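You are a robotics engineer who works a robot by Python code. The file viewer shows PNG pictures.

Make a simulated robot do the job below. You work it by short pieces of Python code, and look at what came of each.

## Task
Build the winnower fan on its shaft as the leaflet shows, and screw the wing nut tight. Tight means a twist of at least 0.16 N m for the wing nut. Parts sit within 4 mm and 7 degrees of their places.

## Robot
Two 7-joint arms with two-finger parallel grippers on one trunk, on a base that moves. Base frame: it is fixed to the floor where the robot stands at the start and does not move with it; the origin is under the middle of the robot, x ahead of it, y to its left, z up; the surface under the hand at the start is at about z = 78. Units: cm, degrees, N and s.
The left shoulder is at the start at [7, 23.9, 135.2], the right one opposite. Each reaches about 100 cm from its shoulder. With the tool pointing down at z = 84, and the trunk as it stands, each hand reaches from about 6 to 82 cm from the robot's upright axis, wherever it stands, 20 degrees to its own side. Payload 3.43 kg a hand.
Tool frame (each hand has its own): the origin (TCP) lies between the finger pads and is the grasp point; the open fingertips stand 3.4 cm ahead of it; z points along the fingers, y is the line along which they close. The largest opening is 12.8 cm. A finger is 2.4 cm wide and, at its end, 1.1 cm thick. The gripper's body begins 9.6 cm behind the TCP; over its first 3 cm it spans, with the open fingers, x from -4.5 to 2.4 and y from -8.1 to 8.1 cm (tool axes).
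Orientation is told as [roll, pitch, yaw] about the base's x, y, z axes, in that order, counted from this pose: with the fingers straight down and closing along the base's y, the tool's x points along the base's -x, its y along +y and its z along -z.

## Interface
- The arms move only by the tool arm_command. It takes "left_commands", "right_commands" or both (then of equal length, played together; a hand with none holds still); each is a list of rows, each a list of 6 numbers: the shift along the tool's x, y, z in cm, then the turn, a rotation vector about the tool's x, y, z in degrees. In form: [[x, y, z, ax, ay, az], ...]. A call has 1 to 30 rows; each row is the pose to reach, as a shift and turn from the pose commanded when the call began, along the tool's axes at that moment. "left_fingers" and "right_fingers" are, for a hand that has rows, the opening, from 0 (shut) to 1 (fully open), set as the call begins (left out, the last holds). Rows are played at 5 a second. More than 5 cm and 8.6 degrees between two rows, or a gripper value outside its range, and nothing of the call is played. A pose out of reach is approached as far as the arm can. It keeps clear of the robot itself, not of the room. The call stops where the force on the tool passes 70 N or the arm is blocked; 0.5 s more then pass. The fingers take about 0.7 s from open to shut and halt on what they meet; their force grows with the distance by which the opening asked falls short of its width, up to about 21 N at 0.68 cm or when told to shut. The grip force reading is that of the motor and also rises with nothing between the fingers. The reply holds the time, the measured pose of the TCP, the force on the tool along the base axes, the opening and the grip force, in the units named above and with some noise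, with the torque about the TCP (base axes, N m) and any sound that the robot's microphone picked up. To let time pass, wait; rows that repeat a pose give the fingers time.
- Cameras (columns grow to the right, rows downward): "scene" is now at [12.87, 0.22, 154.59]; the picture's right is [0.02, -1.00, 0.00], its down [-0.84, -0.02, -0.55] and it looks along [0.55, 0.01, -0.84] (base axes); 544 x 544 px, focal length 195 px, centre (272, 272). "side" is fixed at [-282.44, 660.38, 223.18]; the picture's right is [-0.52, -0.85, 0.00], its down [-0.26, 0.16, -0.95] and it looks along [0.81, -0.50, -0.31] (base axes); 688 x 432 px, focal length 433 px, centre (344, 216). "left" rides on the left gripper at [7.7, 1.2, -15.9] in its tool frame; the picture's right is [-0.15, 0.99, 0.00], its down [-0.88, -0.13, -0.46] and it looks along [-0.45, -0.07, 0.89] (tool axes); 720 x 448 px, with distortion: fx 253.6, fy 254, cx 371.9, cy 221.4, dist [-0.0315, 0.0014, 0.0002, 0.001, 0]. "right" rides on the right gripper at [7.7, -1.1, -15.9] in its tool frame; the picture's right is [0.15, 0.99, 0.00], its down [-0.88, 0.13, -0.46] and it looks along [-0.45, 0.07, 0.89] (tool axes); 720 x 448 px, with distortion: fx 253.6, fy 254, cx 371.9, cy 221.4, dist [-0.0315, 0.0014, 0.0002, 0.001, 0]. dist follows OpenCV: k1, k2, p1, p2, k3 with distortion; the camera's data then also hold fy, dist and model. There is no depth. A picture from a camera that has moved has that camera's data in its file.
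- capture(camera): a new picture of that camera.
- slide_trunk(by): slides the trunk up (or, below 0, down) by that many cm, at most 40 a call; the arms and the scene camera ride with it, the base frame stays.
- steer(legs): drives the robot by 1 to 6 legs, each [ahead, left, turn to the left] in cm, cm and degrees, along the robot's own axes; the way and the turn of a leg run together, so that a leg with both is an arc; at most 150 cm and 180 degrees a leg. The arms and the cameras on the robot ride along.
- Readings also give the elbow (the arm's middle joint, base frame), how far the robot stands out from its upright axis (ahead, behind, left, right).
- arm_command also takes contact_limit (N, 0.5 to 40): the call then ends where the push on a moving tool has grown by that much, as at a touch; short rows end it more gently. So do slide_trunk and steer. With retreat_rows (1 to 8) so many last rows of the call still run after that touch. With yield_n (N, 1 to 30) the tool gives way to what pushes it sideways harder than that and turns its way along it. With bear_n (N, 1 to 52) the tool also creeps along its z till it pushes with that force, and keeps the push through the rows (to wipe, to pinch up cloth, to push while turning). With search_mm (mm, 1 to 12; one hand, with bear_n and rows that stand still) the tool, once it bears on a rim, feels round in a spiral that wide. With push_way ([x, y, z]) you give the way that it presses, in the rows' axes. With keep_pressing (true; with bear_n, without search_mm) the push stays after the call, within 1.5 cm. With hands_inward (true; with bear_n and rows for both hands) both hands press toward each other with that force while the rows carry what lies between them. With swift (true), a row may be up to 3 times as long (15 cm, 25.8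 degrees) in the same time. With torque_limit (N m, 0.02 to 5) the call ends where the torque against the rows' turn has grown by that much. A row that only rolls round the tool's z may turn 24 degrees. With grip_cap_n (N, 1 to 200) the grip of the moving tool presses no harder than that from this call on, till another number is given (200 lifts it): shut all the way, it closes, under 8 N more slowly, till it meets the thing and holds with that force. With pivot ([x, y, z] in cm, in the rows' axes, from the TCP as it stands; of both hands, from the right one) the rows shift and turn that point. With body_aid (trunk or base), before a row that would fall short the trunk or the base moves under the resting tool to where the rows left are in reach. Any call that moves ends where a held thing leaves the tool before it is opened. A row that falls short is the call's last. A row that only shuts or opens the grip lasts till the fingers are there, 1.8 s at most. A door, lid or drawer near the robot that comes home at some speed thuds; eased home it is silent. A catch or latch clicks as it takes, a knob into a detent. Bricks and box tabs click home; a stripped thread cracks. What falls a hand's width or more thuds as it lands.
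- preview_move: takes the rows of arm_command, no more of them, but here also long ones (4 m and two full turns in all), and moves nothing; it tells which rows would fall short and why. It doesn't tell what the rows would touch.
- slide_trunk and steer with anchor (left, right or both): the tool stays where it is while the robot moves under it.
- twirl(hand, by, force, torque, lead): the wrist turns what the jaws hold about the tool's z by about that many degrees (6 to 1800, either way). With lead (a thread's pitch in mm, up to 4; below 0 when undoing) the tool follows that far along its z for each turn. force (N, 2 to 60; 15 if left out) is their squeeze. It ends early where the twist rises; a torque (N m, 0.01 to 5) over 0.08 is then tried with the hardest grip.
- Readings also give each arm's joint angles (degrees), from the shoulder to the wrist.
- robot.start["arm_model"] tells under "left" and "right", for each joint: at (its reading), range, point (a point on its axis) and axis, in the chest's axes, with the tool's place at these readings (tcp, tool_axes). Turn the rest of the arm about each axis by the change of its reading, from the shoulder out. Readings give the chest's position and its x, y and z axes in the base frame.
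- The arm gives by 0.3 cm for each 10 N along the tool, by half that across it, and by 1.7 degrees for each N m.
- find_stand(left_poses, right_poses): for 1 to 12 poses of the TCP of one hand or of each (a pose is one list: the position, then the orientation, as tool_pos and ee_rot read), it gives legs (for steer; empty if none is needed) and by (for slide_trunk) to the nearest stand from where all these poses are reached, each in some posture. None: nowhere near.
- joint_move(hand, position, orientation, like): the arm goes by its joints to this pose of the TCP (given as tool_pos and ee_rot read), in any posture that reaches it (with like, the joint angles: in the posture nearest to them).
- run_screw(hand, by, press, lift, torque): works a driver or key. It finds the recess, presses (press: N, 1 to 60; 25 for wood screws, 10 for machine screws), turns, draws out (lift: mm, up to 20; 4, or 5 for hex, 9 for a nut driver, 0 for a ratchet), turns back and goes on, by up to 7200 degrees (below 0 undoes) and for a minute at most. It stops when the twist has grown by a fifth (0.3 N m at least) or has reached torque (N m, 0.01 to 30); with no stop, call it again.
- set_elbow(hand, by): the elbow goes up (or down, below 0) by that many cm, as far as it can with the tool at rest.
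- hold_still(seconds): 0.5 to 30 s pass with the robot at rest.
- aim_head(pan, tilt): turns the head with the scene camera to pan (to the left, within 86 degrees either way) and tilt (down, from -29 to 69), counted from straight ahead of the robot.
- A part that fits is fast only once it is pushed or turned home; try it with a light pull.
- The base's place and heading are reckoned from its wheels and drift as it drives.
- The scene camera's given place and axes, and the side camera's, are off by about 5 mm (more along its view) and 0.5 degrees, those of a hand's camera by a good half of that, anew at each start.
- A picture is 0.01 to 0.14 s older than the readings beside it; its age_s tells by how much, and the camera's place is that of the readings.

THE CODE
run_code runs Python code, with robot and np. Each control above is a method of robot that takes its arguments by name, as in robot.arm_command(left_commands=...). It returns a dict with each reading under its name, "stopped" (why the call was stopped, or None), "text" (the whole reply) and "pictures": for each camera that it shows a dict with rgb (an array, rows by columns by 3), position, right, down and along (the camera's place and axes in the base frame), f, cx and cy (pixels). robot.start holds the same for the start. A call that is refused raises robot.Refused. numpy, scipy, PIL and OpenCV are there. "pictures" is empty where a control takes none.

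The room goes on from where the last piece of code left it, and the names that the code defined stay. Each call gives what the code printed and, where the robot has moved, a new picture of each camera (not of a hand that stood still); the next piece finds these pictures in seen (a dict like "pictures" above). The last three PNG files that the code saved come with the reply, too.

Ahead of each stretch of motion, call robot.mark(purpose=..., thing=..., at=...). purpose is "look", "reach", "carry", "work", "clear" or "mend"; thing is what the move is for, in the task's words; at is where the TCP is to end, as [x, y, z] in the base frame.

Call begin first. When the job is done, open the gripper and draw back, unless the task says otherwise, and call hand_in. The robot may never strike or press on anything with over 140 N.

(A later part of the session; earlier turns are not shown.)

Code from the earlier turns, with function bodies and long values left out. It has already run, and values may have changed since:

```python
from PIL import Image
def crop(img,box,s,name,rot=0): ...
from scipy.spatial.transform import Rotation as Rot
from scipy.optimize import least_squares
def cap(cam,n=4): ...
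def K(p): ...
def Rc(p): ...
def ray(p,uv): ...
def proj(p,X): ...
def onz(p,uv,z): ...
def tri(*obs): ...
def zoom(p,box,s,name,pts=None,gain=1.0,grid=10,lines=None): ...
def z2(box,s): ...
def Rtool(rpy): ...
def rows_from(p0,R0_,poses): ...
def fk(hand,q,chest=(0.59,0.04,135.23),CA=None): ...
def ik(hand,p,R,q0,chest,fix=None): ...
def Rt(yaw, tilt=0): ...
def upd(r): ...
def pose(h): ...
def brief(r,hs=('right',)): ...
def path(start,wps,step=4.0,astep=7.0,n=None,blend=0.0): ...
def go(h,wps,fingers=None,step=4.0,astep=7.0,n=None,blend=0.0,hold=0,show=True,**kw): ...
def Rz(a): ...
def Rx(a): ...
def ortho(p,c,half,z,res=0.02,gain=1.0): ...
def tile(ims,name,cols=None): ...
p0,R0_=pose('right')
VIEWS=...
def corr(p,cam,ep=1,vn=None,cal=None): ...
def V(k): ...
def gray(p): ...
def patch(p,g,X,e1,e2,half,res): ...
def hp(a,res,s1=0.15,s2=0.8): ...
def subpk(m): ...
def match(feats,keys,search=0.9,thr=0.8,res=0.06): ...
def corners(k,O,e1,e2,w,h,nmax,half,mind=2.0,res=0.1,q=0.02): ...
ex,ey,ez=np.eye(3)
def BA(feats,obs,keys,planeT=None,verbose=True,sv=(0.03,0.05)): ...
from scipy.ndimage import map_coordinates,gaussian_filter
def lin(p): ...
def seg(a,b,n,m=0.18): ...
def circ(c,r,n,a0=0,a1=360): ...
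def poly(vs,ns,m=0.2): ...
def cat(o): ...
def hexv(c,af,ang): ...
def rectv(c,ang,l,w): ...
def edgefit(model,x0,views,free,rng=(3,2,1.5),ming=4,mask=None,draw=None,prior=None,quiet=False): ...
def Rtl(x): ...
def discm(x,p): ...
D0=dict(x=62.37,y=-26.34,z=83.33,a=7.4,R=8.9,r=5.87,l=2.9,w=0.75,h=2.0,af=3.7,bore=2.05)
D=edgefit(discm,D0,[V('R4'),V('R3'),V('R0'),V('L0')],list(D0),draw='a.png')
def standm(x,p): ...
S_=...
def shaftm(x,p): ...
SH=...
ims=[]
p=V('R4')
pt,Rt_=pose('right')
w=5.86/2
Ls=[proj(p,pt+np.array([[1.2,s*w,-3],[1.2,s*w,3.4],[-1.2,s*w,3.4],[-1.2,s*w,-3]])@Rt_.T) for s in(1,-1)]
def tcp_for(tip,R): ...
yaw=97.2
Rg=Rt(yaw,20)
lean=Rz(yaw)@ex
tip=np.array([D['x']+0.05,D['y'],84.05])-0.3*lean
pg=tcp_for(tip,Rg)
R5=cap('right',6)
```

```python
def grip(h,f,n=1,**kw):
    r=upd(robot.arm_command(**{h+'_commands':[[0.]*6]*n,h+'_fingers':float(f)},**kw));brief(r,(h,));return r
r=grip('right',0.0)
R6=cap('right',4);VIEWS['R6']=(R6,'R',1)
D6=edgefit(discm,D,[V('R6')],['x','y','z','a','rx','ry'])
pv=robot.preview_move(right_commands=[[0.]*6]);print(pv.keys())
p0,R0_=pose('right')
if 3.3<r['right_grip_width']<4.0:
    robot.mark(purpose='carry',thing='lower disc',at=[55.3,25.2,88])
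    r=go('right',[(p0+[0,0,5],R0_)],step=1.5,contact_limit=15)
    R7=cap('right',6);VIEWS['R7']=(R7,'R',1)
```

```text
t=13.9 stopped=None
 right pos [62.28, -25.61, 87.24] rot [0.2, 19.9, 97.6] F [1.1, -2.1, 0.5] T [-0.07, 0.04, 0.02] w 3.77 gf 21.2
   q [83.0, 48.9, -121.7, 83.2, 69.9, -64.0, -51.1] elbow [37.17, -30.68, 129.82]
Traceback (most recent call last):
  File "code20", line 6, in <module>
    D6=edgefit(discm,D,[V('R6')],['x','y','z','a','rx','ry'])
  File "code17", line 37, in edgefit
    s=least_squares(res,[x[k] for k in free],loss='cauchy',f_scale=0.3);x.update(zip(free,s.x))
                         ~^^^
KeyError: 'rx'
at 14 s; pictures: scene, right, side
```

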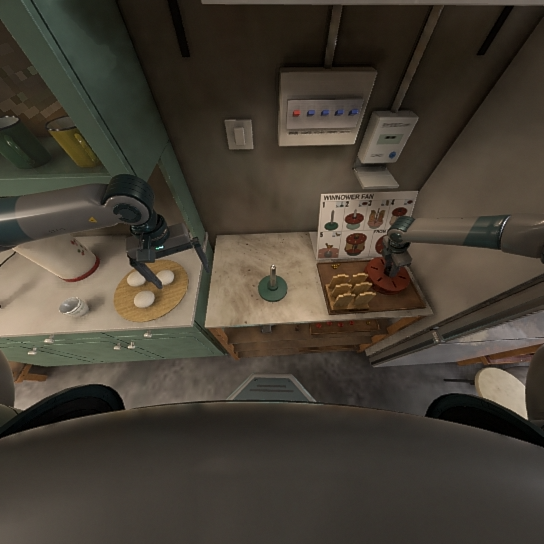

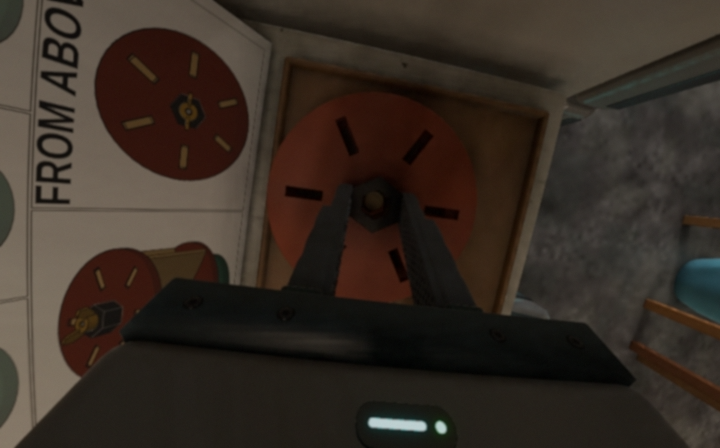

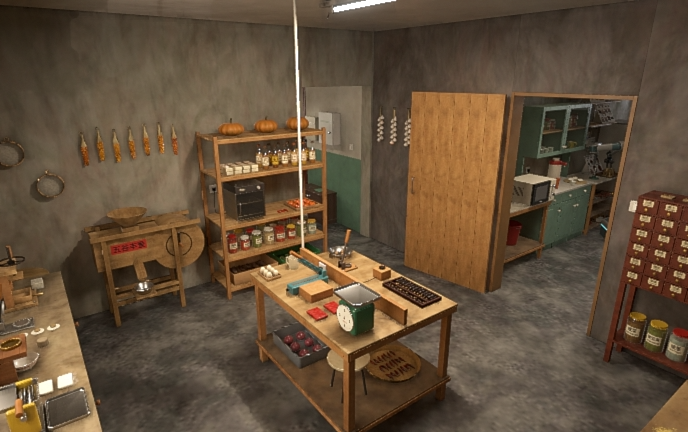

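```python
D['rx']=0;D['ry']=0
D6=edgefit(discm,dict(D,x=62.26,y=-26.27,z=83.2),[V('R6')],['x','y','z','a'])
p0,R0_=pose('right')
hubT=R0_.T@(np.array([D6['x'],D6['y'],D6['z']])-p0);print('disc centre in tool',hubT)
Rp=Rz(12.0-D6['a'])@R0_
ph=np.array([55.29,24.25,98.4])-Rp@hubT
wps=[(p0+[0,0,10.5],R0_),(p0*0.45+ph*0.55+[0,0,8.2],Rp),(ph+[0,-3,0.6],Rp),(ph,Rp)]
print(ph,robot.preview_move(right_commands=rows_from(p0,R0_,wps))['text'])
robot.mark(purpose='carry',thing='lower disc',at=[float(x) for x in ph-[0,0,15]])
r=go('right',[(p0+[0,0,4],R0_)],step=1.5,contact_limit=15)
R7=cap('right',4);VIEWS['R7']=(R7,'R',1)
if r['stopped'] is None:
    r=go('right',wps,step=3.5,blend=3)
    R8=cap('right',8);VIEWS['R8']=(R8,'R',1);L8=cap('left',8);VIEWS['L8']=(L8,'L',1)
    Image.fromarray(L8['rgb']).save('a.png')
    zoom(V('R8'),(250,80,490,310),4.5,'b.png',gain=1.8)
```

```text
{'x': 62.187, 'y': -26.313, 'z': 83.207, 'a': 7.425} n 135 med 0.28
disc centre in tool [-0.73  0.17  4.03]
[ 55.33  24.96 102.43] every row is in reach
t=16.0 stopped=None
 right pos [62.12, -25.17, 91.34] rot [0.1, 19.7, 97.6] F [0.1, -0.4, -2.6] T [0.01, -0.02, -0.01] w 3.77 gf 21.3
   q [86.8, 51.2, -120.5, 87.4, 70.8, -68.1, -51.6] elbow [36.0, -31.8, 132.31]
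t=20.7 stopped=None
 right pos [55.25, 25.12, 102.31] rot [-0.2, 20.2, 101.8] F [0.1, -0.2, -2.9] T [0.04, -0.01, 0.0] w 3.77 gf 21.3
   q [91.0, 2.7, -108.6, 93.3, 85.8, -91.1, -10.5] elbow [50.17, 0.8, 135.58]
at 21 s; pictures: scene, right, side, a.png, b.png
```

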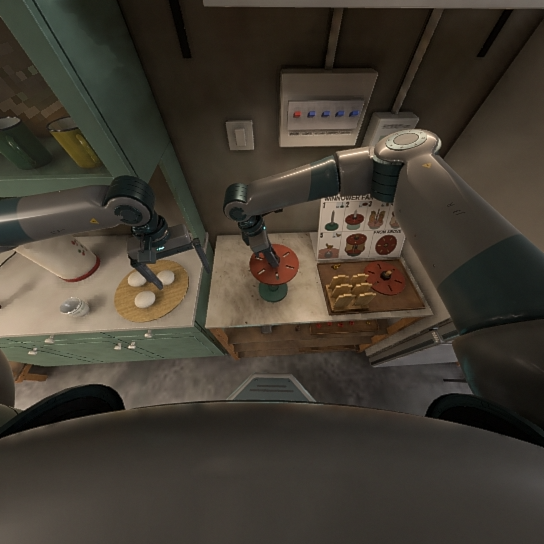

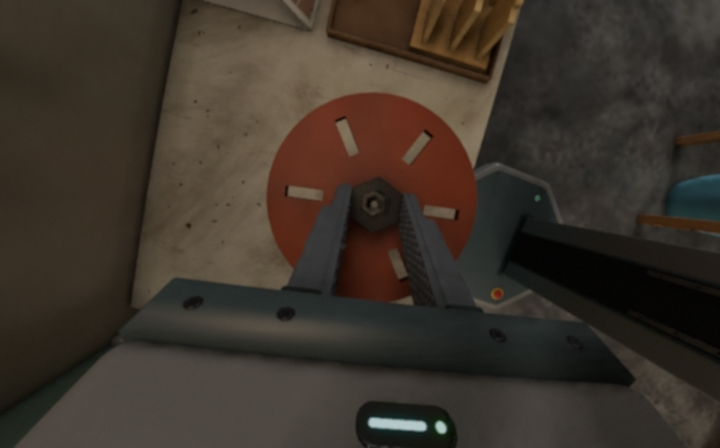

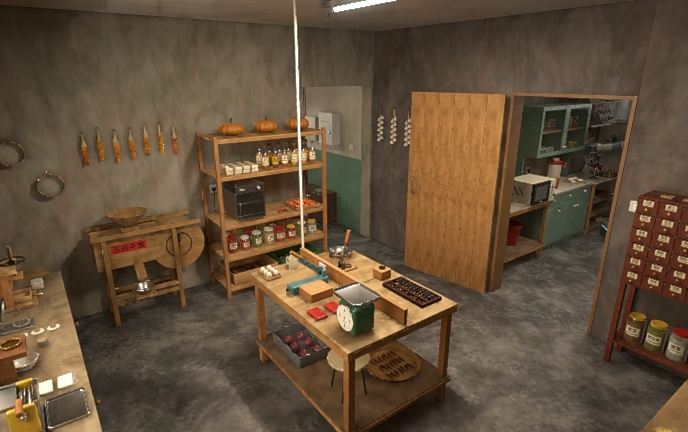

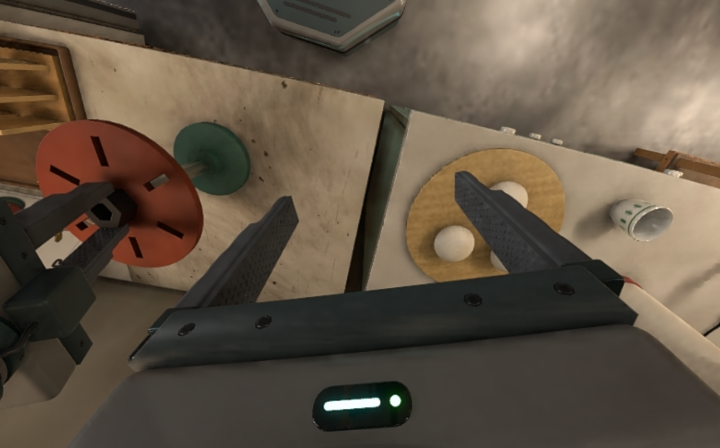

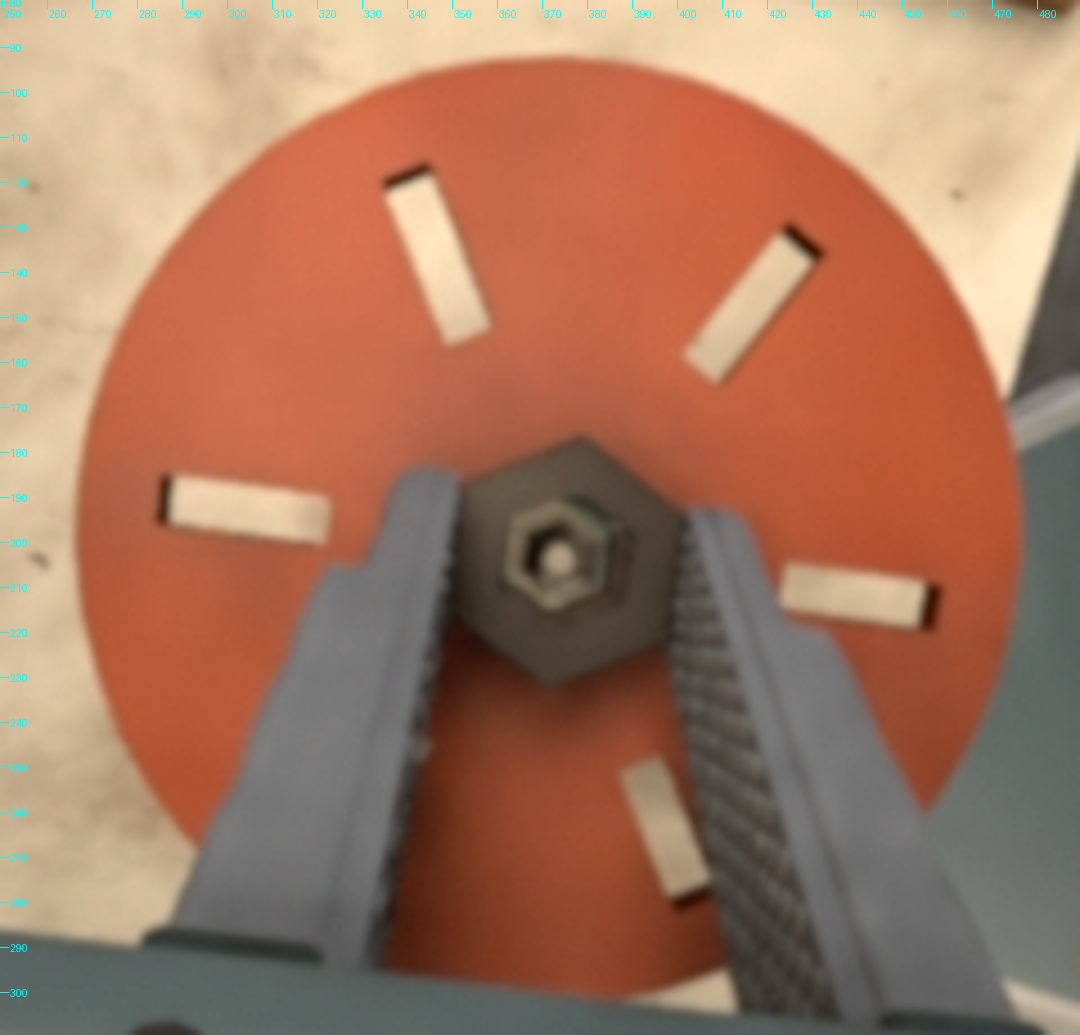

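```python
p=V('R8')
D8=edgefit(discm,dict(D,x=55.2,y=24.4,z=98.3,a=11.7),[p],['x','y','z','a','rx','ry'],rng=(4,3,2,1.5),draw='a.png')
D8b=edgefit(discm,D8,[V('L8')],['x','y','z','a','rx','ry'],rng=(4,3,2,1.5),draw='b.png')
Z8=z2((250,80),4.5)
print('tip by right cam',onz(p,Z8(558,557),96.6),'cam',p['position'])
S8=edgefit(standm,S_,[V('L8')],['x','y'],ming=2,rng=(2,1.25))
def toph(x,p): return cat([poly(hexv((x['x'],x['y'],95.2),x['af'],x['a']),[4],0.25)])
T8=edgefit(toph,dict(x=55.3,y=24.3,af=1.6,a=12),[p],['x','y','af','a'],rng=(1.5,1.25),ming=2)
zoom(p,(350,180,398,228),20,'c.png',gain=3,lines=[proj(p,np.vstack([h,h[:1]])) for h in (hexv((D8['x'],D8['y'],D8['z']+2.2),2.0,D8['a']),hexv((T8['x'],T8['y'],95.2),T8['af'],T8['a']))])
```

```text
{'x': 55.389, 'y': 24.295, 'z': 98.148, 'a': 12.065, 'rx': 0.051, 'ry': -0.274} n 144 med 0.29
{'x': 55.522, 'y': 24.255, 'z': 98.316, 'a': 11.536, 'rx': -0.38, 'ry': -0.284} n 163 med 0.2
tip by right cam [[55.25 24.4  96.6 ]] cam [ 56.84  23.64 119.63]
{'x': 55.308, 'y': 24.373} n 57 med 0.16
{'x': 55.264, 'y': 24.176, 'af': 1.874, 'a': 13.545} n 10 med 0.15
at 21 s; pictures: a.png, b.png, c.png
```

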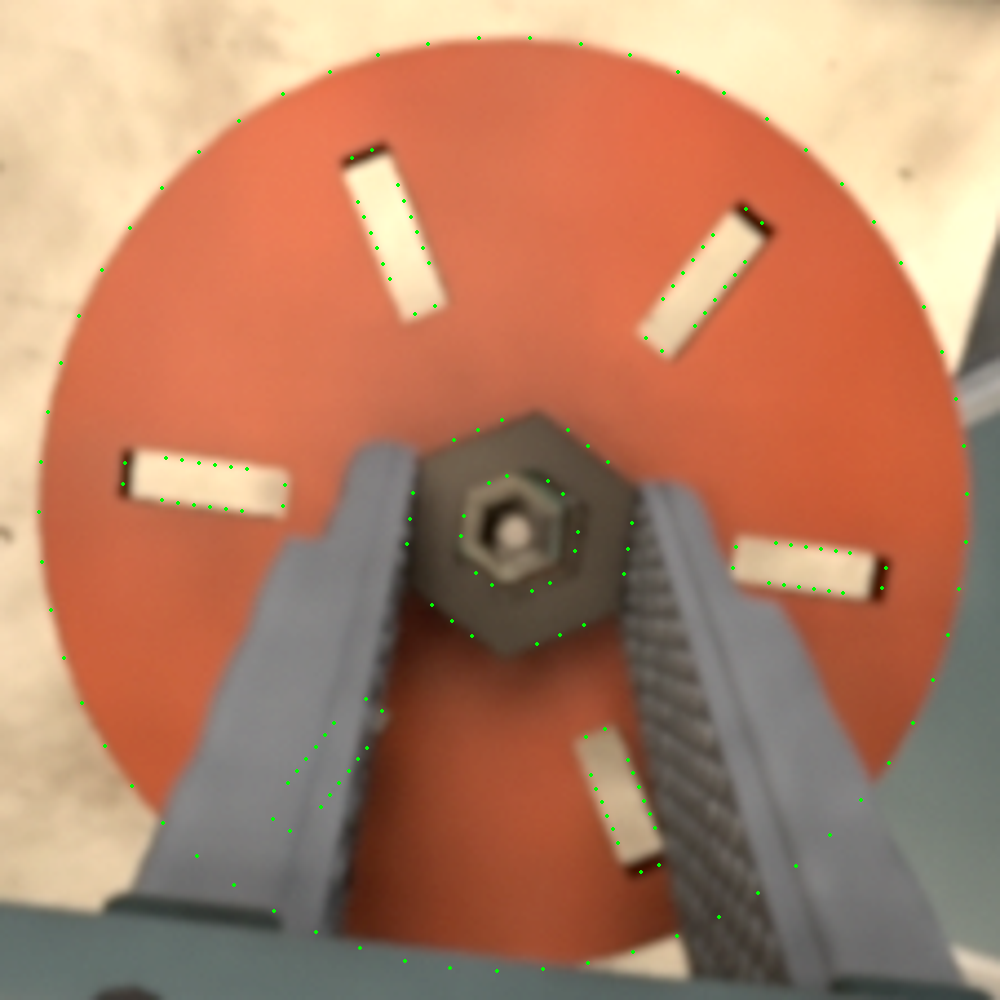

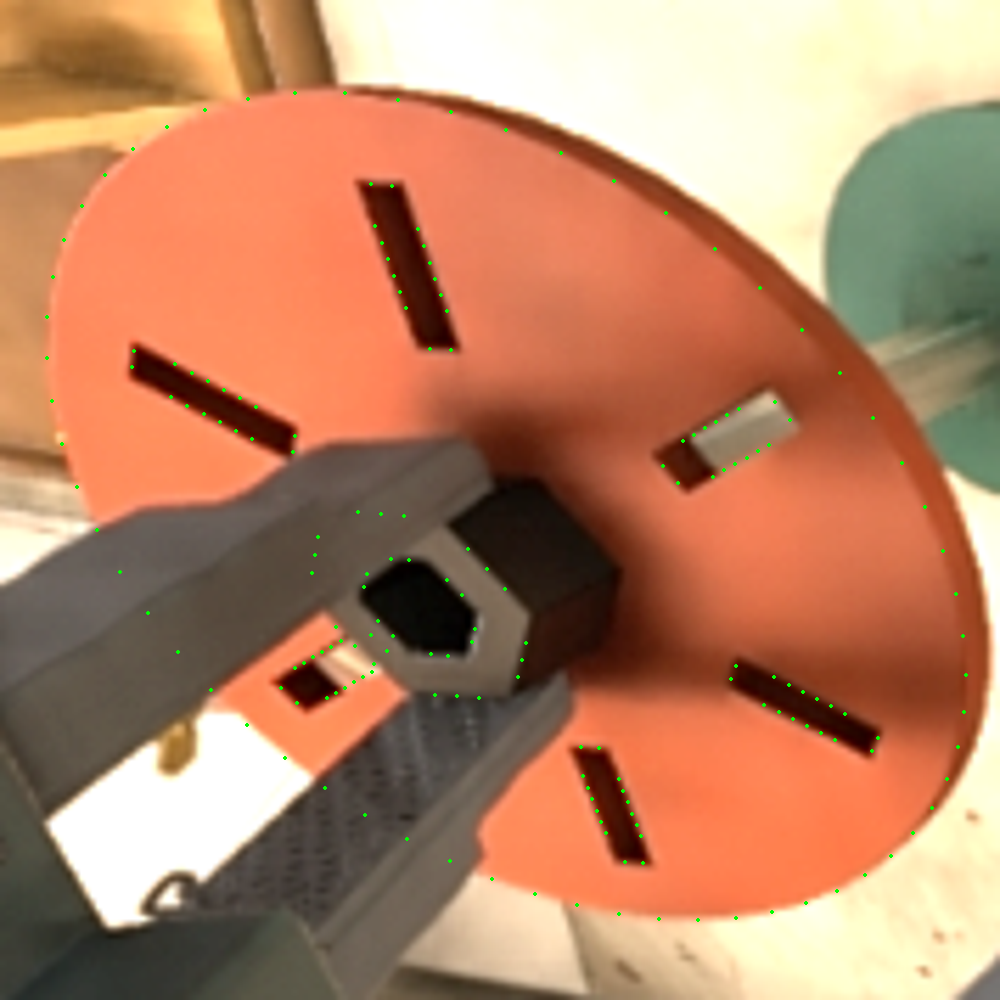

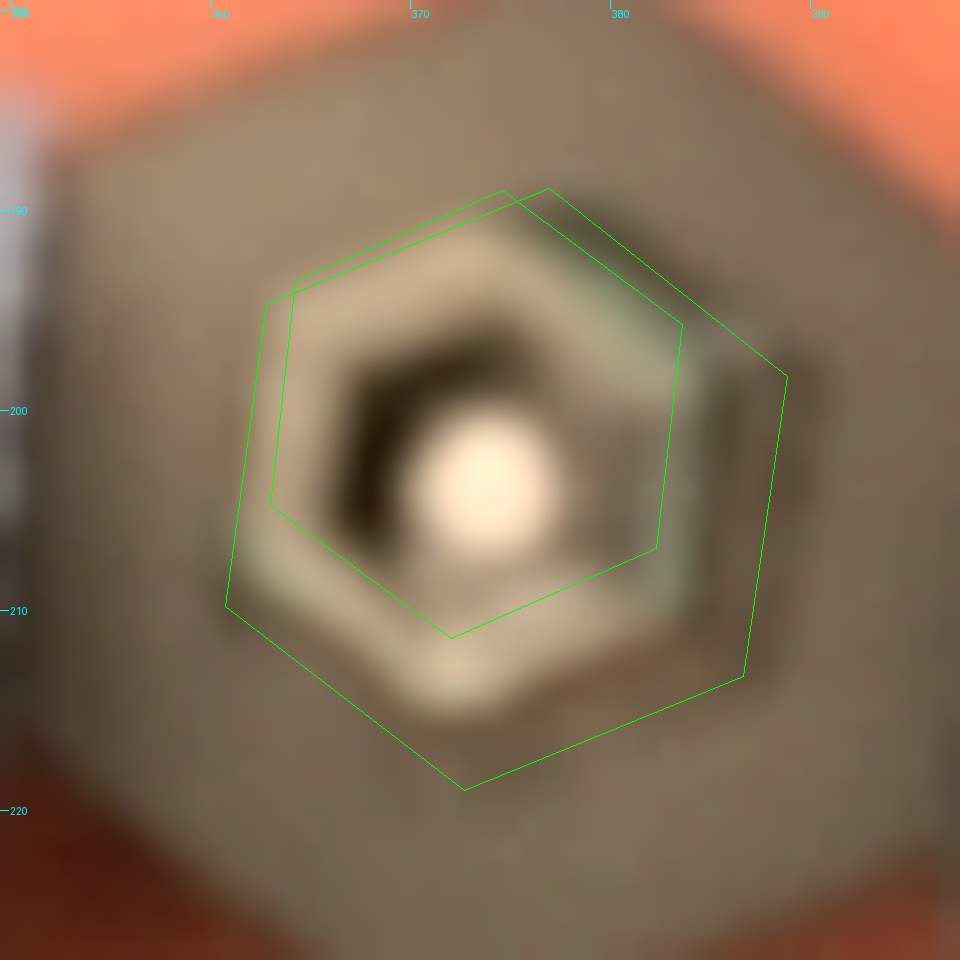

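```python
p0,R0_=pose('right')
d=np.array([-0.16,0.10,0])
robot.mark(purpose='carry',thing='lower disc',at=[float(x) for x in p0+d-[0,0,14.9]])
r=go('right',[(p0+d-[0,0,1],R0_),(p0+d-[0,0,6],R0_)],step=0.8,contact_limit=7)
R9=cap('right',4)
zoom(corr(R9,'R'),(330,160,420,250),10,'a.png',gain=2.5)
```

```text
t=22.5 stopped=stopped in row 5 (right hand): the force on the tool changed by as much as was asked; the commanded pose now lies on the row's line, as far along as the tool got
 right pos [55.5, 24.94, 100.36] rot [-0.1, 20.1, 101.8] F [-0.2, -0.4, -1.8] T [0.0, -0.02, 0.03] w 3.77 gf 21.3
   q [89.3, 2.6, -109.4, 92.3, 84.2, -90.3, -10.8] elbow [50.04, 0.85, 134.22]
at 22 s; pictures: scene, right, side, a.png
```

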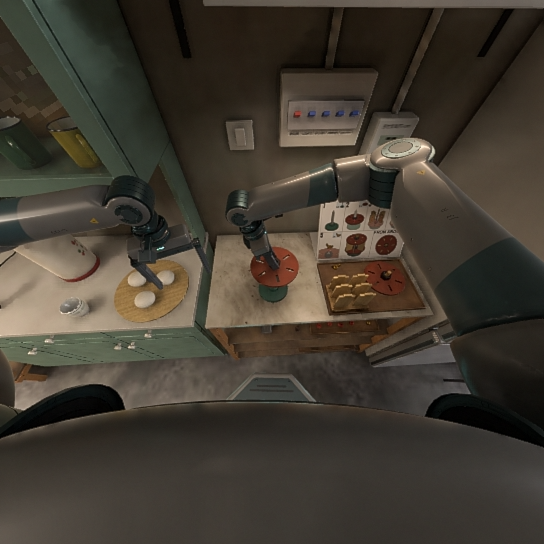

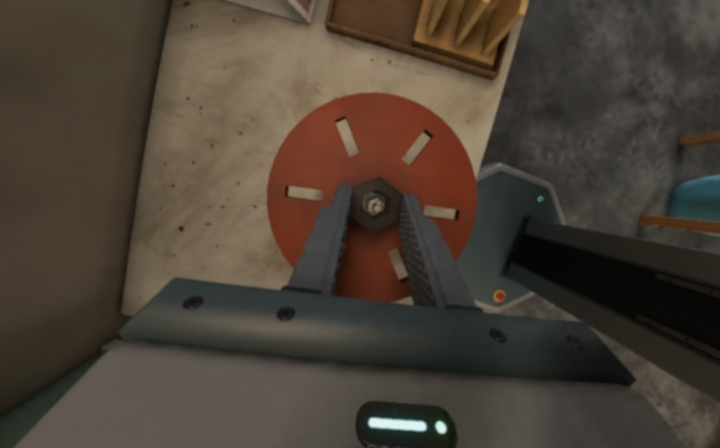

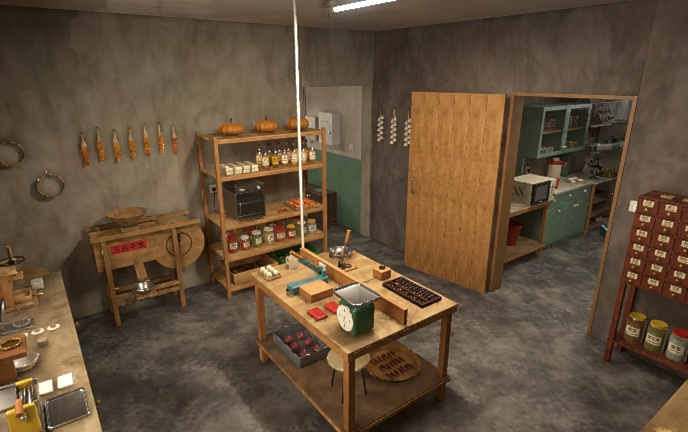

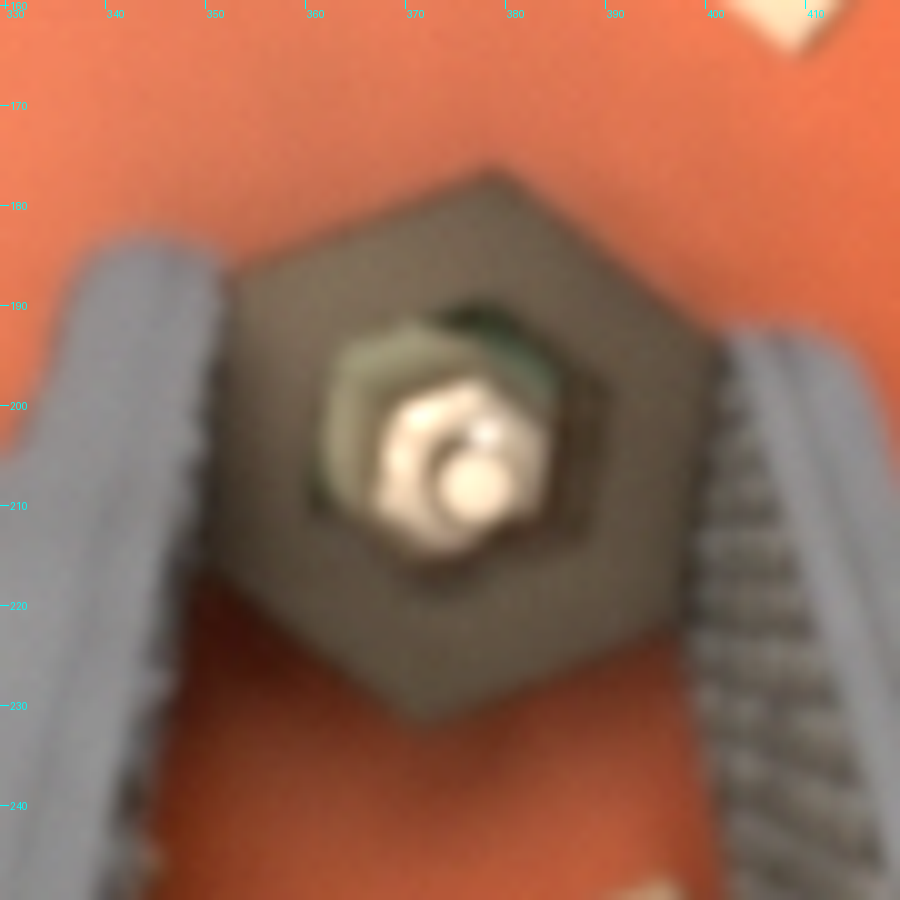

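```python
print(r['text'])
p=corr(R9,'R');L9=corr(cap('left',6),'L')
D9=edgefit(discm,dict(D8,x=55.6,y=24.1,z=96.2),[p],['x','y','z','a','rx','ry'],rng=(4,3,2,1.5))
D9b=edgefit(discm,D9,[L9],['x','y','z','a','rx','ry'],rng=(4,3,2,1.5))
S9=edgefit(standm,S_,[L9],['x','y'],ming=2,rng=(2,1.25))
Z9=z2((330,160),10)
print('tip',onz(p,Z9(476,486),96.6),'hex top',onz(p,Z9(462,468),95.3))
```

```text
clock: 22.5
left_tool_pos: [43.93, 50.84, 107.84]
left_ee_rot: [-0.1, 0.2, 25.3]
left_ft_force: [-0.1, -0.1, 1.1]
left_wrist_torque: [-0.01, 0.0, 0.01]
left_grip_width: 12.79
left_gripper_force: 0.0
left_joint angles: [77.3, 58.2, -81.8, 134.3, -96.8, 92.6, -79.6]
left_elbow: [31.69, 82.17, 130.81]
right_tool_pos: [55.5, 24.94, 100.36]
right_ee_rot: [-0.1, 20.1, 101.8]
right_ft_force: [-0.2, -0.4, -1.8]
right_wrist_torque: [0.0, -0.02, 0.03]
right_grip_width: 3.77
right_gripper_force: 21.3
right_joint angles: [89.3, 2.6, -109.4, 92.3, 84.2, -90.3, -10.8]
right_elbow: [50.04, 0.85, 134.22]
right joints allow a turn about the tool's z of: [190.0, -160.0]
trunk travel left (down, up): [-83.7, 10.3]
robot x, y, heading: [0.04, 23.42, 0.4]
stands out: [61.5, 29.9, 66.1, 30.8]
chest position: [0.76, 23.65, 135.62]
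chest axes: [[1.0, 0.0053, -0.0046], [-0.0053, 1.0, -0.0017], [0.0046, 0.0017, 1.0]]
head pan, tilt: [1.1, 56.5]
stopped in row 5 (right hand): the force on the tool changed by as much as was asked; the commanded pose now lies on the row's line, as far along as the tool got
{'x': 55.595, 'y': 24.199, 'z': 96.357, 'a': 11.954, 'rx': 0.09, 'ry': 0.113} n 144 med 0.32
{'x': 55.67, 'y': 23.978, 'z': 96.498, 'a': 11.601, 'rx': -0.238, 'ry': 0.155} n 162 med 0.2
{'x': 55.293, 'y': 24.217} n 49 med 0.23
tip [[55.17 24.51 96.6 ]] hex top [[55.22 24.46 95.3 ]]
at 22 s; pictures: none, as the robot has not moved
```

```python
p0,R0_=pose('right')
d=np.array([-0.38,0.26,0])
ps=[(p0+d*0.6+[0,0,0.03],R0_),(p0+d,R0_),(p0+d,R0_)]+[(p0+d-[0,0,z],R0_) for z in np.arange(0.25,3.1,0.35)]
r=upd(robot.arm_command(right_commands=rows_from(p0,R0_,ps),contact_limit=8));brief(r)
R9=cap('right',4)
zoom(corr(R9,'R'),(330,160,420,250),10,'a.png',gain=2.5)
```

```text
t=25.3 stopped=None
 right pos [55.15, 25.29, 97.39] rot [-0.3, 20.1, 101.8] F [1.7, 3.4, -0.7] T [0.07, -0.09, 0.01] w 3.77 gf 21.1
   q [86.6, 2.0, -110.7, 91.3, 81.6, -88.9, -10.0] elbow [50.1, 1.38, 131.96]
at 25 s; pictures: scene, right, side, a.png
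```

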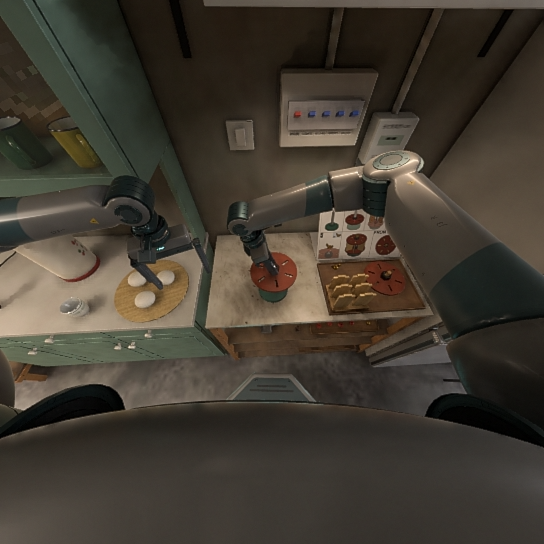

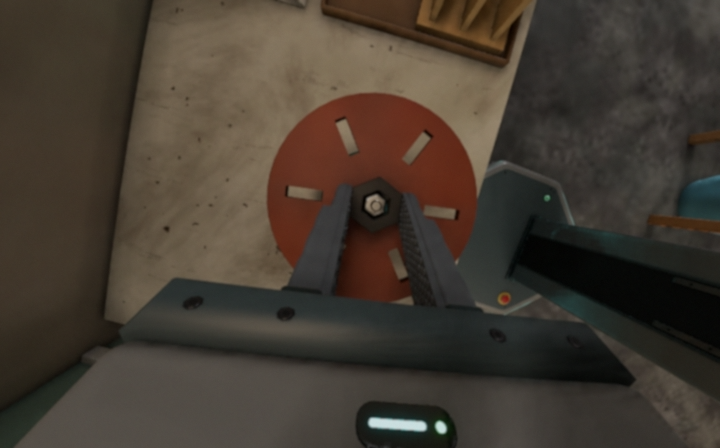

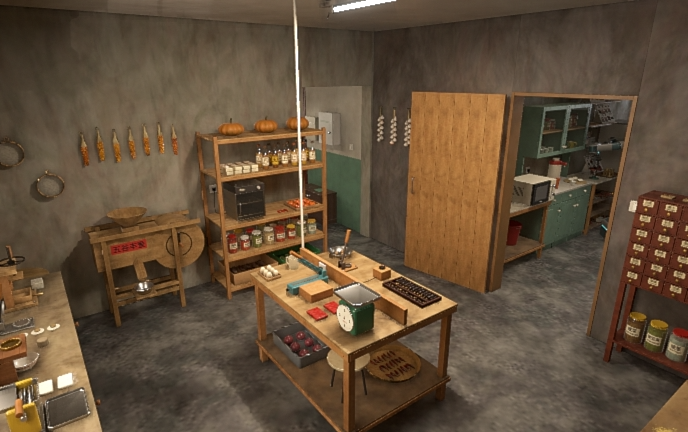

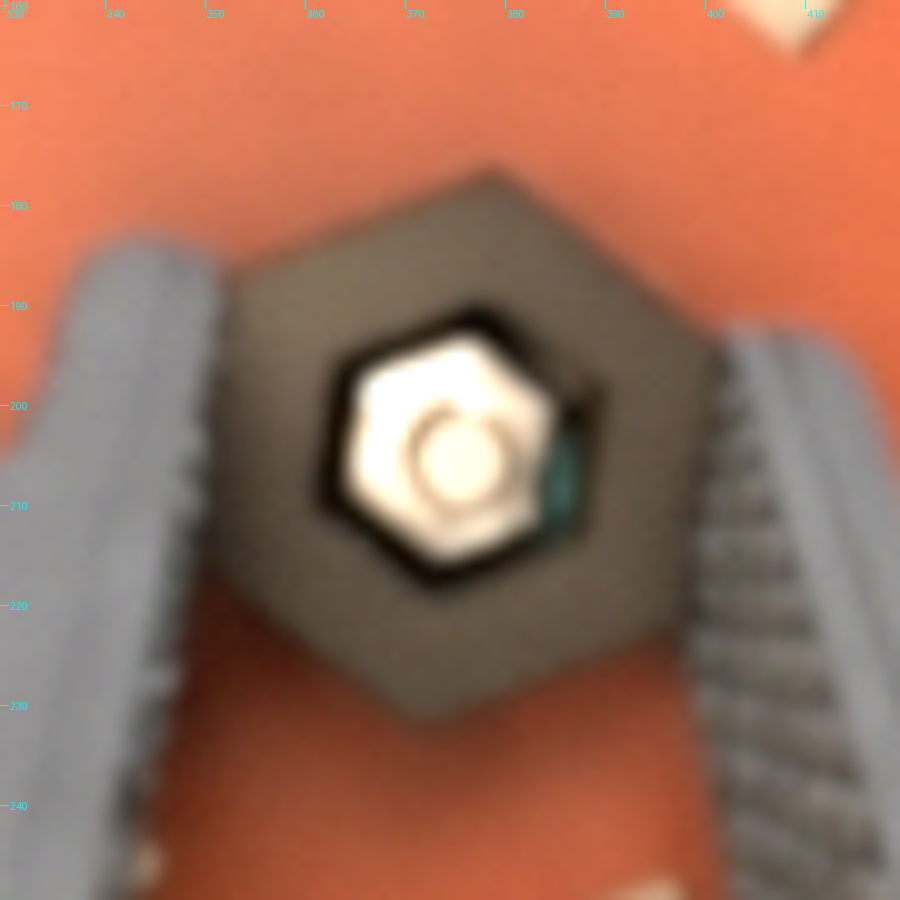

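```python
p0,R0_=pose('right')
d=np.array([0.04,0.08,0])
r=go('right',[(p0+d-[0,0,1],R0_),(p0+d-[0,0,10.6],R0_)],step=1.0,contact_limit=9)
L10=corr(cap('left',6),'L')
zoom(L10,(110,90,290,240),6,'a.png',gain=1.4)
```

```text
t=30.4 stopped=stopped in row 13 (right hand): the force on the tool changed by as much as was asked; the commanded pose now lies on the row's line, as far along as the tool got
 right pos [55.12, 25.2, 87.55] rot [-0.1, 20.2, 101.8] F [0.8, 0.5, -3.1] T [0.03, 0.01, 0.01] w 3.77 gf 20.7
   q [77.5, -0.6, -115.5, 82.1, 74.9, -83.2, -12.2] elbow [48.59, 3.36, 124.99]
at 30 s; pictures: scene, right, side, a.png
```

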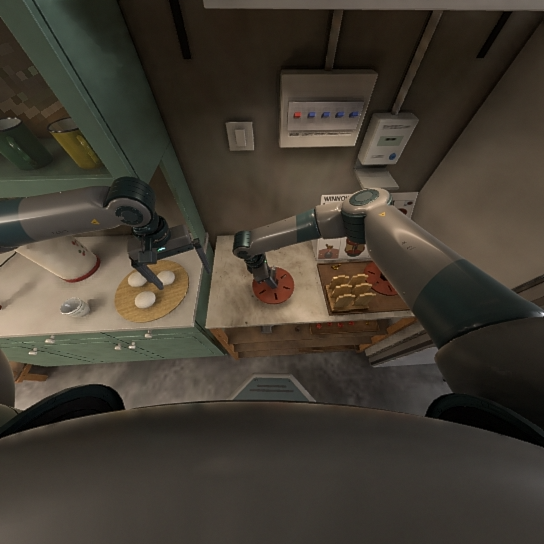

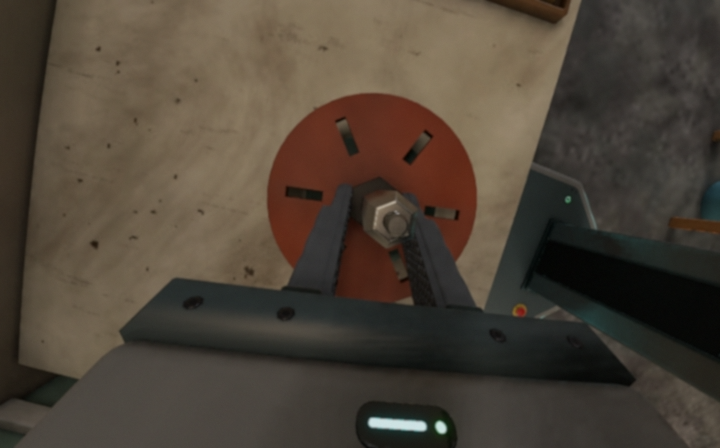

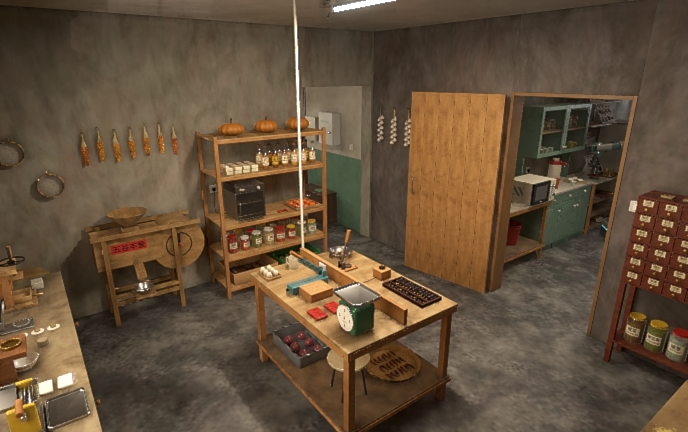

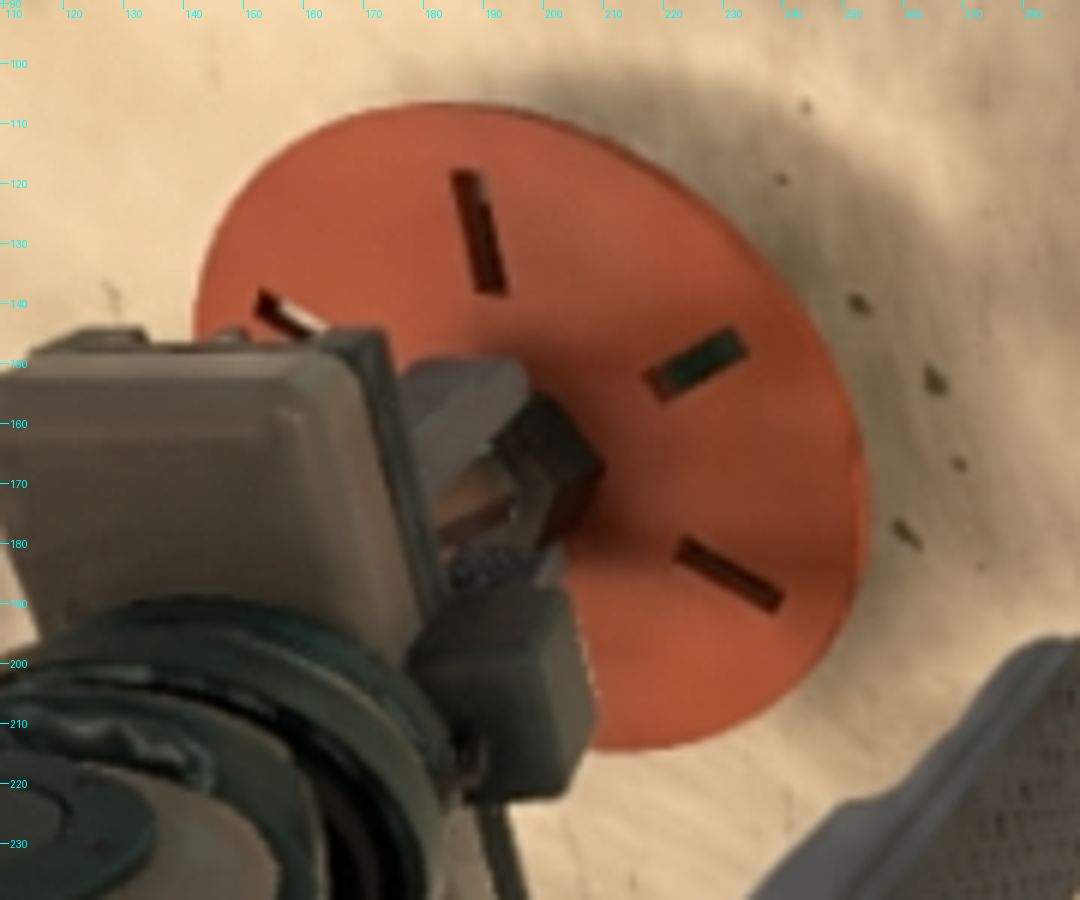

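```python
robot.mark(purpose='clear',thing='lower disc',at=[55.1,25.2,102.5])
r=grip('right',0.42)
R11=cap('right',6);VIEWS['R11']=(R11,'R',1);L11=cap('left',6);VIEWS['L11']=(L11,'L',1)
D11=edgefit(discm,dict(D8,x=55.3,y=24.25,z=83.4,rx=0,ry=0),[V('R11')],['x','y','z','a'],rng=(3,2,1.5))
def bladetop(x,k):
    c=np.array([x['x%d'%k],x['y%d'%k],x['z']]);a=x['a']+90;Z=Rz(a)
    o=[poly(rectv(c,a,x['tw'],x['t']),[5,1],0.25)]
    for s in(1,-1):
        v=rectv(c+Z@[s*(x['W']+x['tw'])/4,0,-x['th']],a,(x['W']-x['tw'])/2,x['t'])
        o+=[seg(v[0],v[1],3,0.3),seg(v[2],v[3],3,0.3),seg(v[1],v[2],1,0.5) if s>0 else seg(v[3],v[0],1,0.5)]
    return cat(o)
def rackm(x,p): return cat([bladetop(x,k) for k in range(6)])
B=dict(z=90.3,a=6,tw=2.85,t=0.7,W=6.1,th=0.85)
for k,(x,y) in enumerate([(47.41,-3.53),(51.6,-3.2),(55.75,-2.8),(48.3,-11.46),(52.42,-11.1),(56.58,-10.64)]): B['x%d'%k]=x;B['y%d'%k]=y
B=edgefit(rackm,B,[V('L0'),V('L1'),V('R0'),V('R2')],list(B),rng=(1.5,1.25,1.25),draw='a.png')
zoom(V('R11'),(350,180,430,260),12,'b.png',gain=2)
```

```text
t=31.0 stopped=None
 right pos [55.12, 25.19, 87.59] rot [-0.1, 20.2, 101.8] F [-0.5, 0.4, -0.5] T [-0.01, 0.02, 0.0] w 5.37 gf 0.0
   q [77.5, -0.6, -115.4, 81.9, 74.9, -83.2, -12.4] elbow [48.59, 3.36, 124.99]
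{'x': 55.237, 'y': 24.543, 'z': 83.447, 'a': 11.921} n 140 med 0.21
{'z': 90.293, 'a': 5.829, 'tw': 3.021, 't': 0.797, 'W': 6.205, 'th': 0.812, 'x0': 47.472, 'y0': -3.605, 'x1': 51.634, 'y1': -3.162, 'x2': 55.79, 'y2': -2.759, 'x3': 48.289, 'y3': -11.525, 'x4': 52.45, 'y4': -11.104, 'x5': 56.604, 'y5': -10.663} n 577 med 0.15
at 31 s; pictures: scene, right, side, a.png, b.png
```

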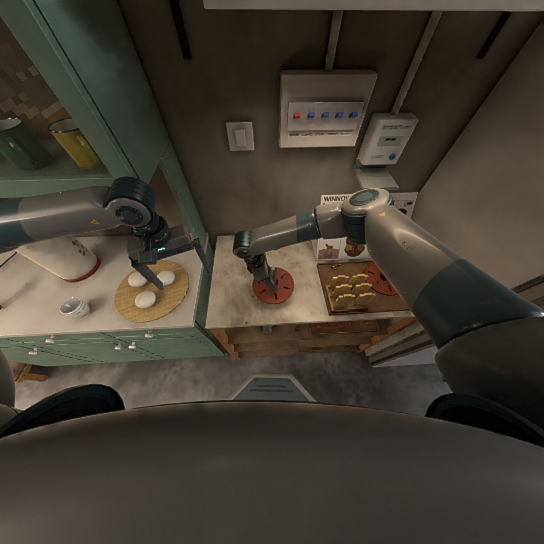

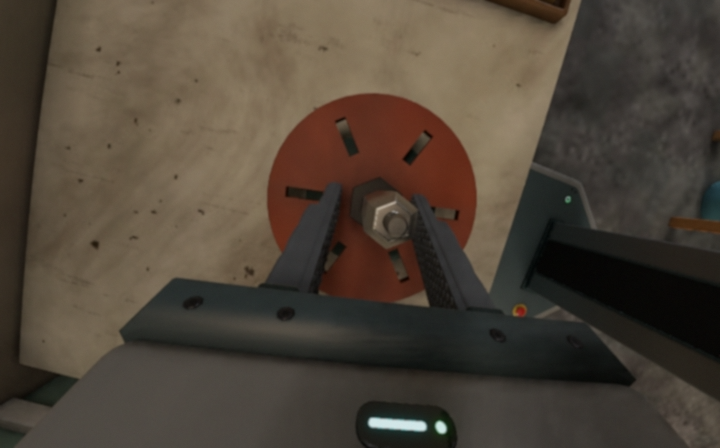

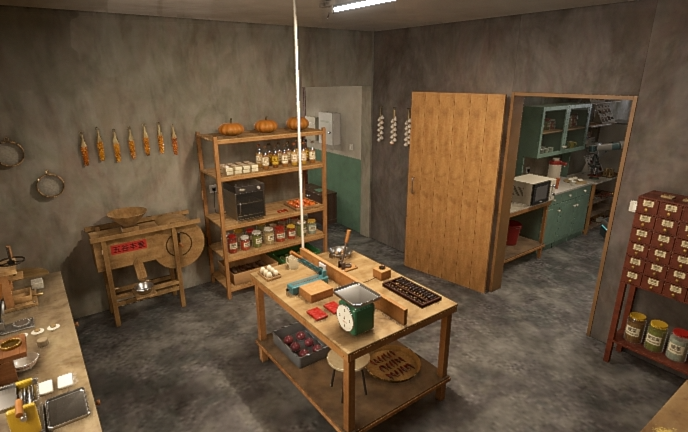

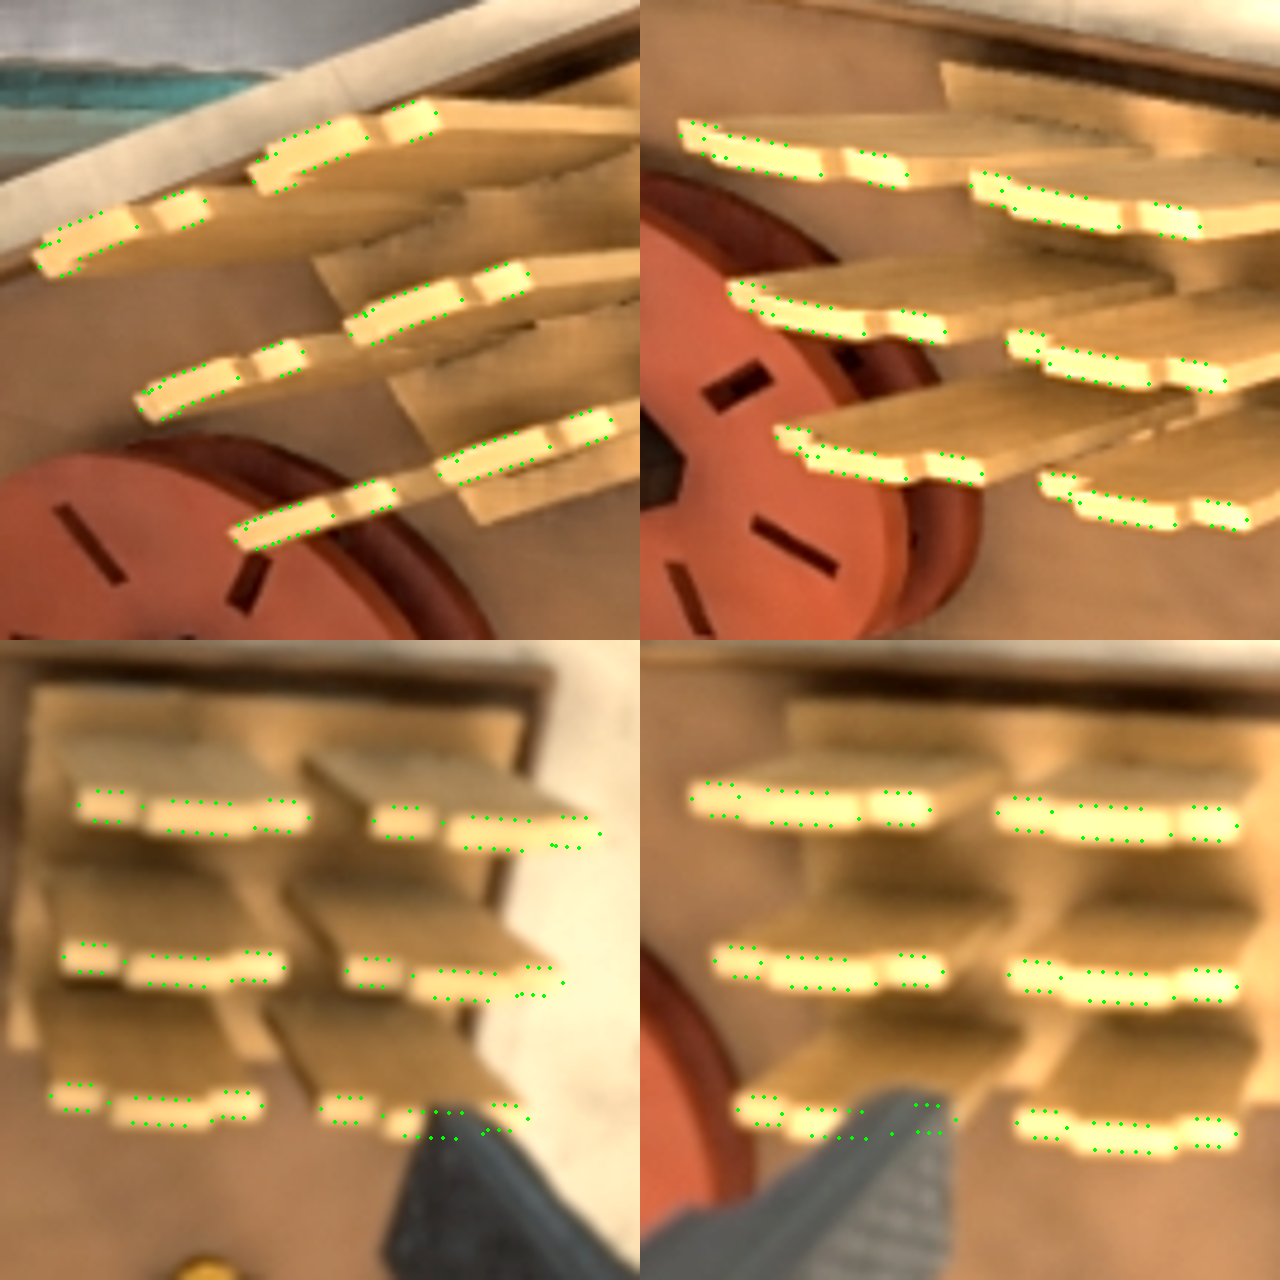

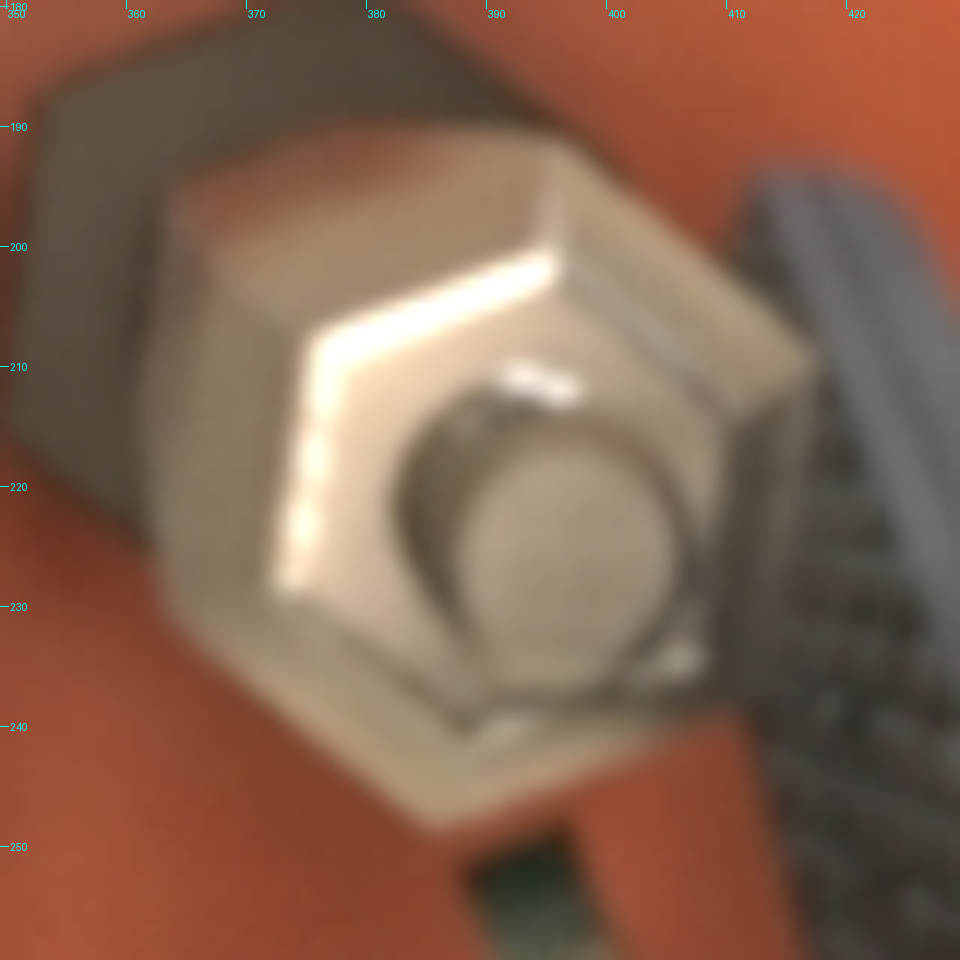

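```python
p0,R0_=pose('right')
Rb_=Rt(95.8,0)
def bladepos(k,ztip): return np.array([B['x%d'%k],B['y%d'%k],ztip+3.4])
pb=bladepos(2,91.6)
robot.mark(purpose='clear',thing='lower disc',at=[55.2,23,103])
r=go('right',[(p0+[0,0,7],R0_),(np.array([55.2,24.6,102.2]),Rt(100,12)),(np.array([55.3,19,103]),Rt(98,6))],step=3.5,blend=1.5,show=False)
robot.mark(purpose='reach',thing='blade 1',at=[float(x) for x in bladepos(2,85.6)])
r=go('right',[(pb+[0,0,5],Rb_),(pb,Rb_)],step=3.5,blend=3,fingers=0.19)
R12=cap('right',6);VIEWS['R12']=(R12,'R',1);L12=cap('left',6);VIEWS['L12']=(L12,'L',1)
p=V('R12')
zoom(p,(270,80,480,290),5,'a.png',gain=1.8,pts=proj(p,rackm(B,p)[0]))
D12=edgefit(discm,dict(D8,x=55.3,y=24.25,z=83.4,rx=0,ry=0),[V('L12')],['x','y','z','a','rx','ry'],rng=(3,2,1.5),draw='b.png')
```

```text
t=36.5 stopped=None
 right pos [55.79, -2.77, 95.27] rot [-0.1, 0.0, 95.8] F [0.6, -0.1, -0.4] T [0.02, -0.01, 0.03] w 2.47 gf 0.0
   q [81.5, 47.2, -106.4, 107.1, 76.9, -70.2, -32.5] elbow [38.27, -29.46, 131.45]
{'x': 55.236, 'y': 24.348, 'z': 83.406, 'a': 11.845, 'rx': 0.179, 'ry': -0.019} n 149 med 0.19
at 36 s; pictures: scene, right, side, a.png, b.png
```

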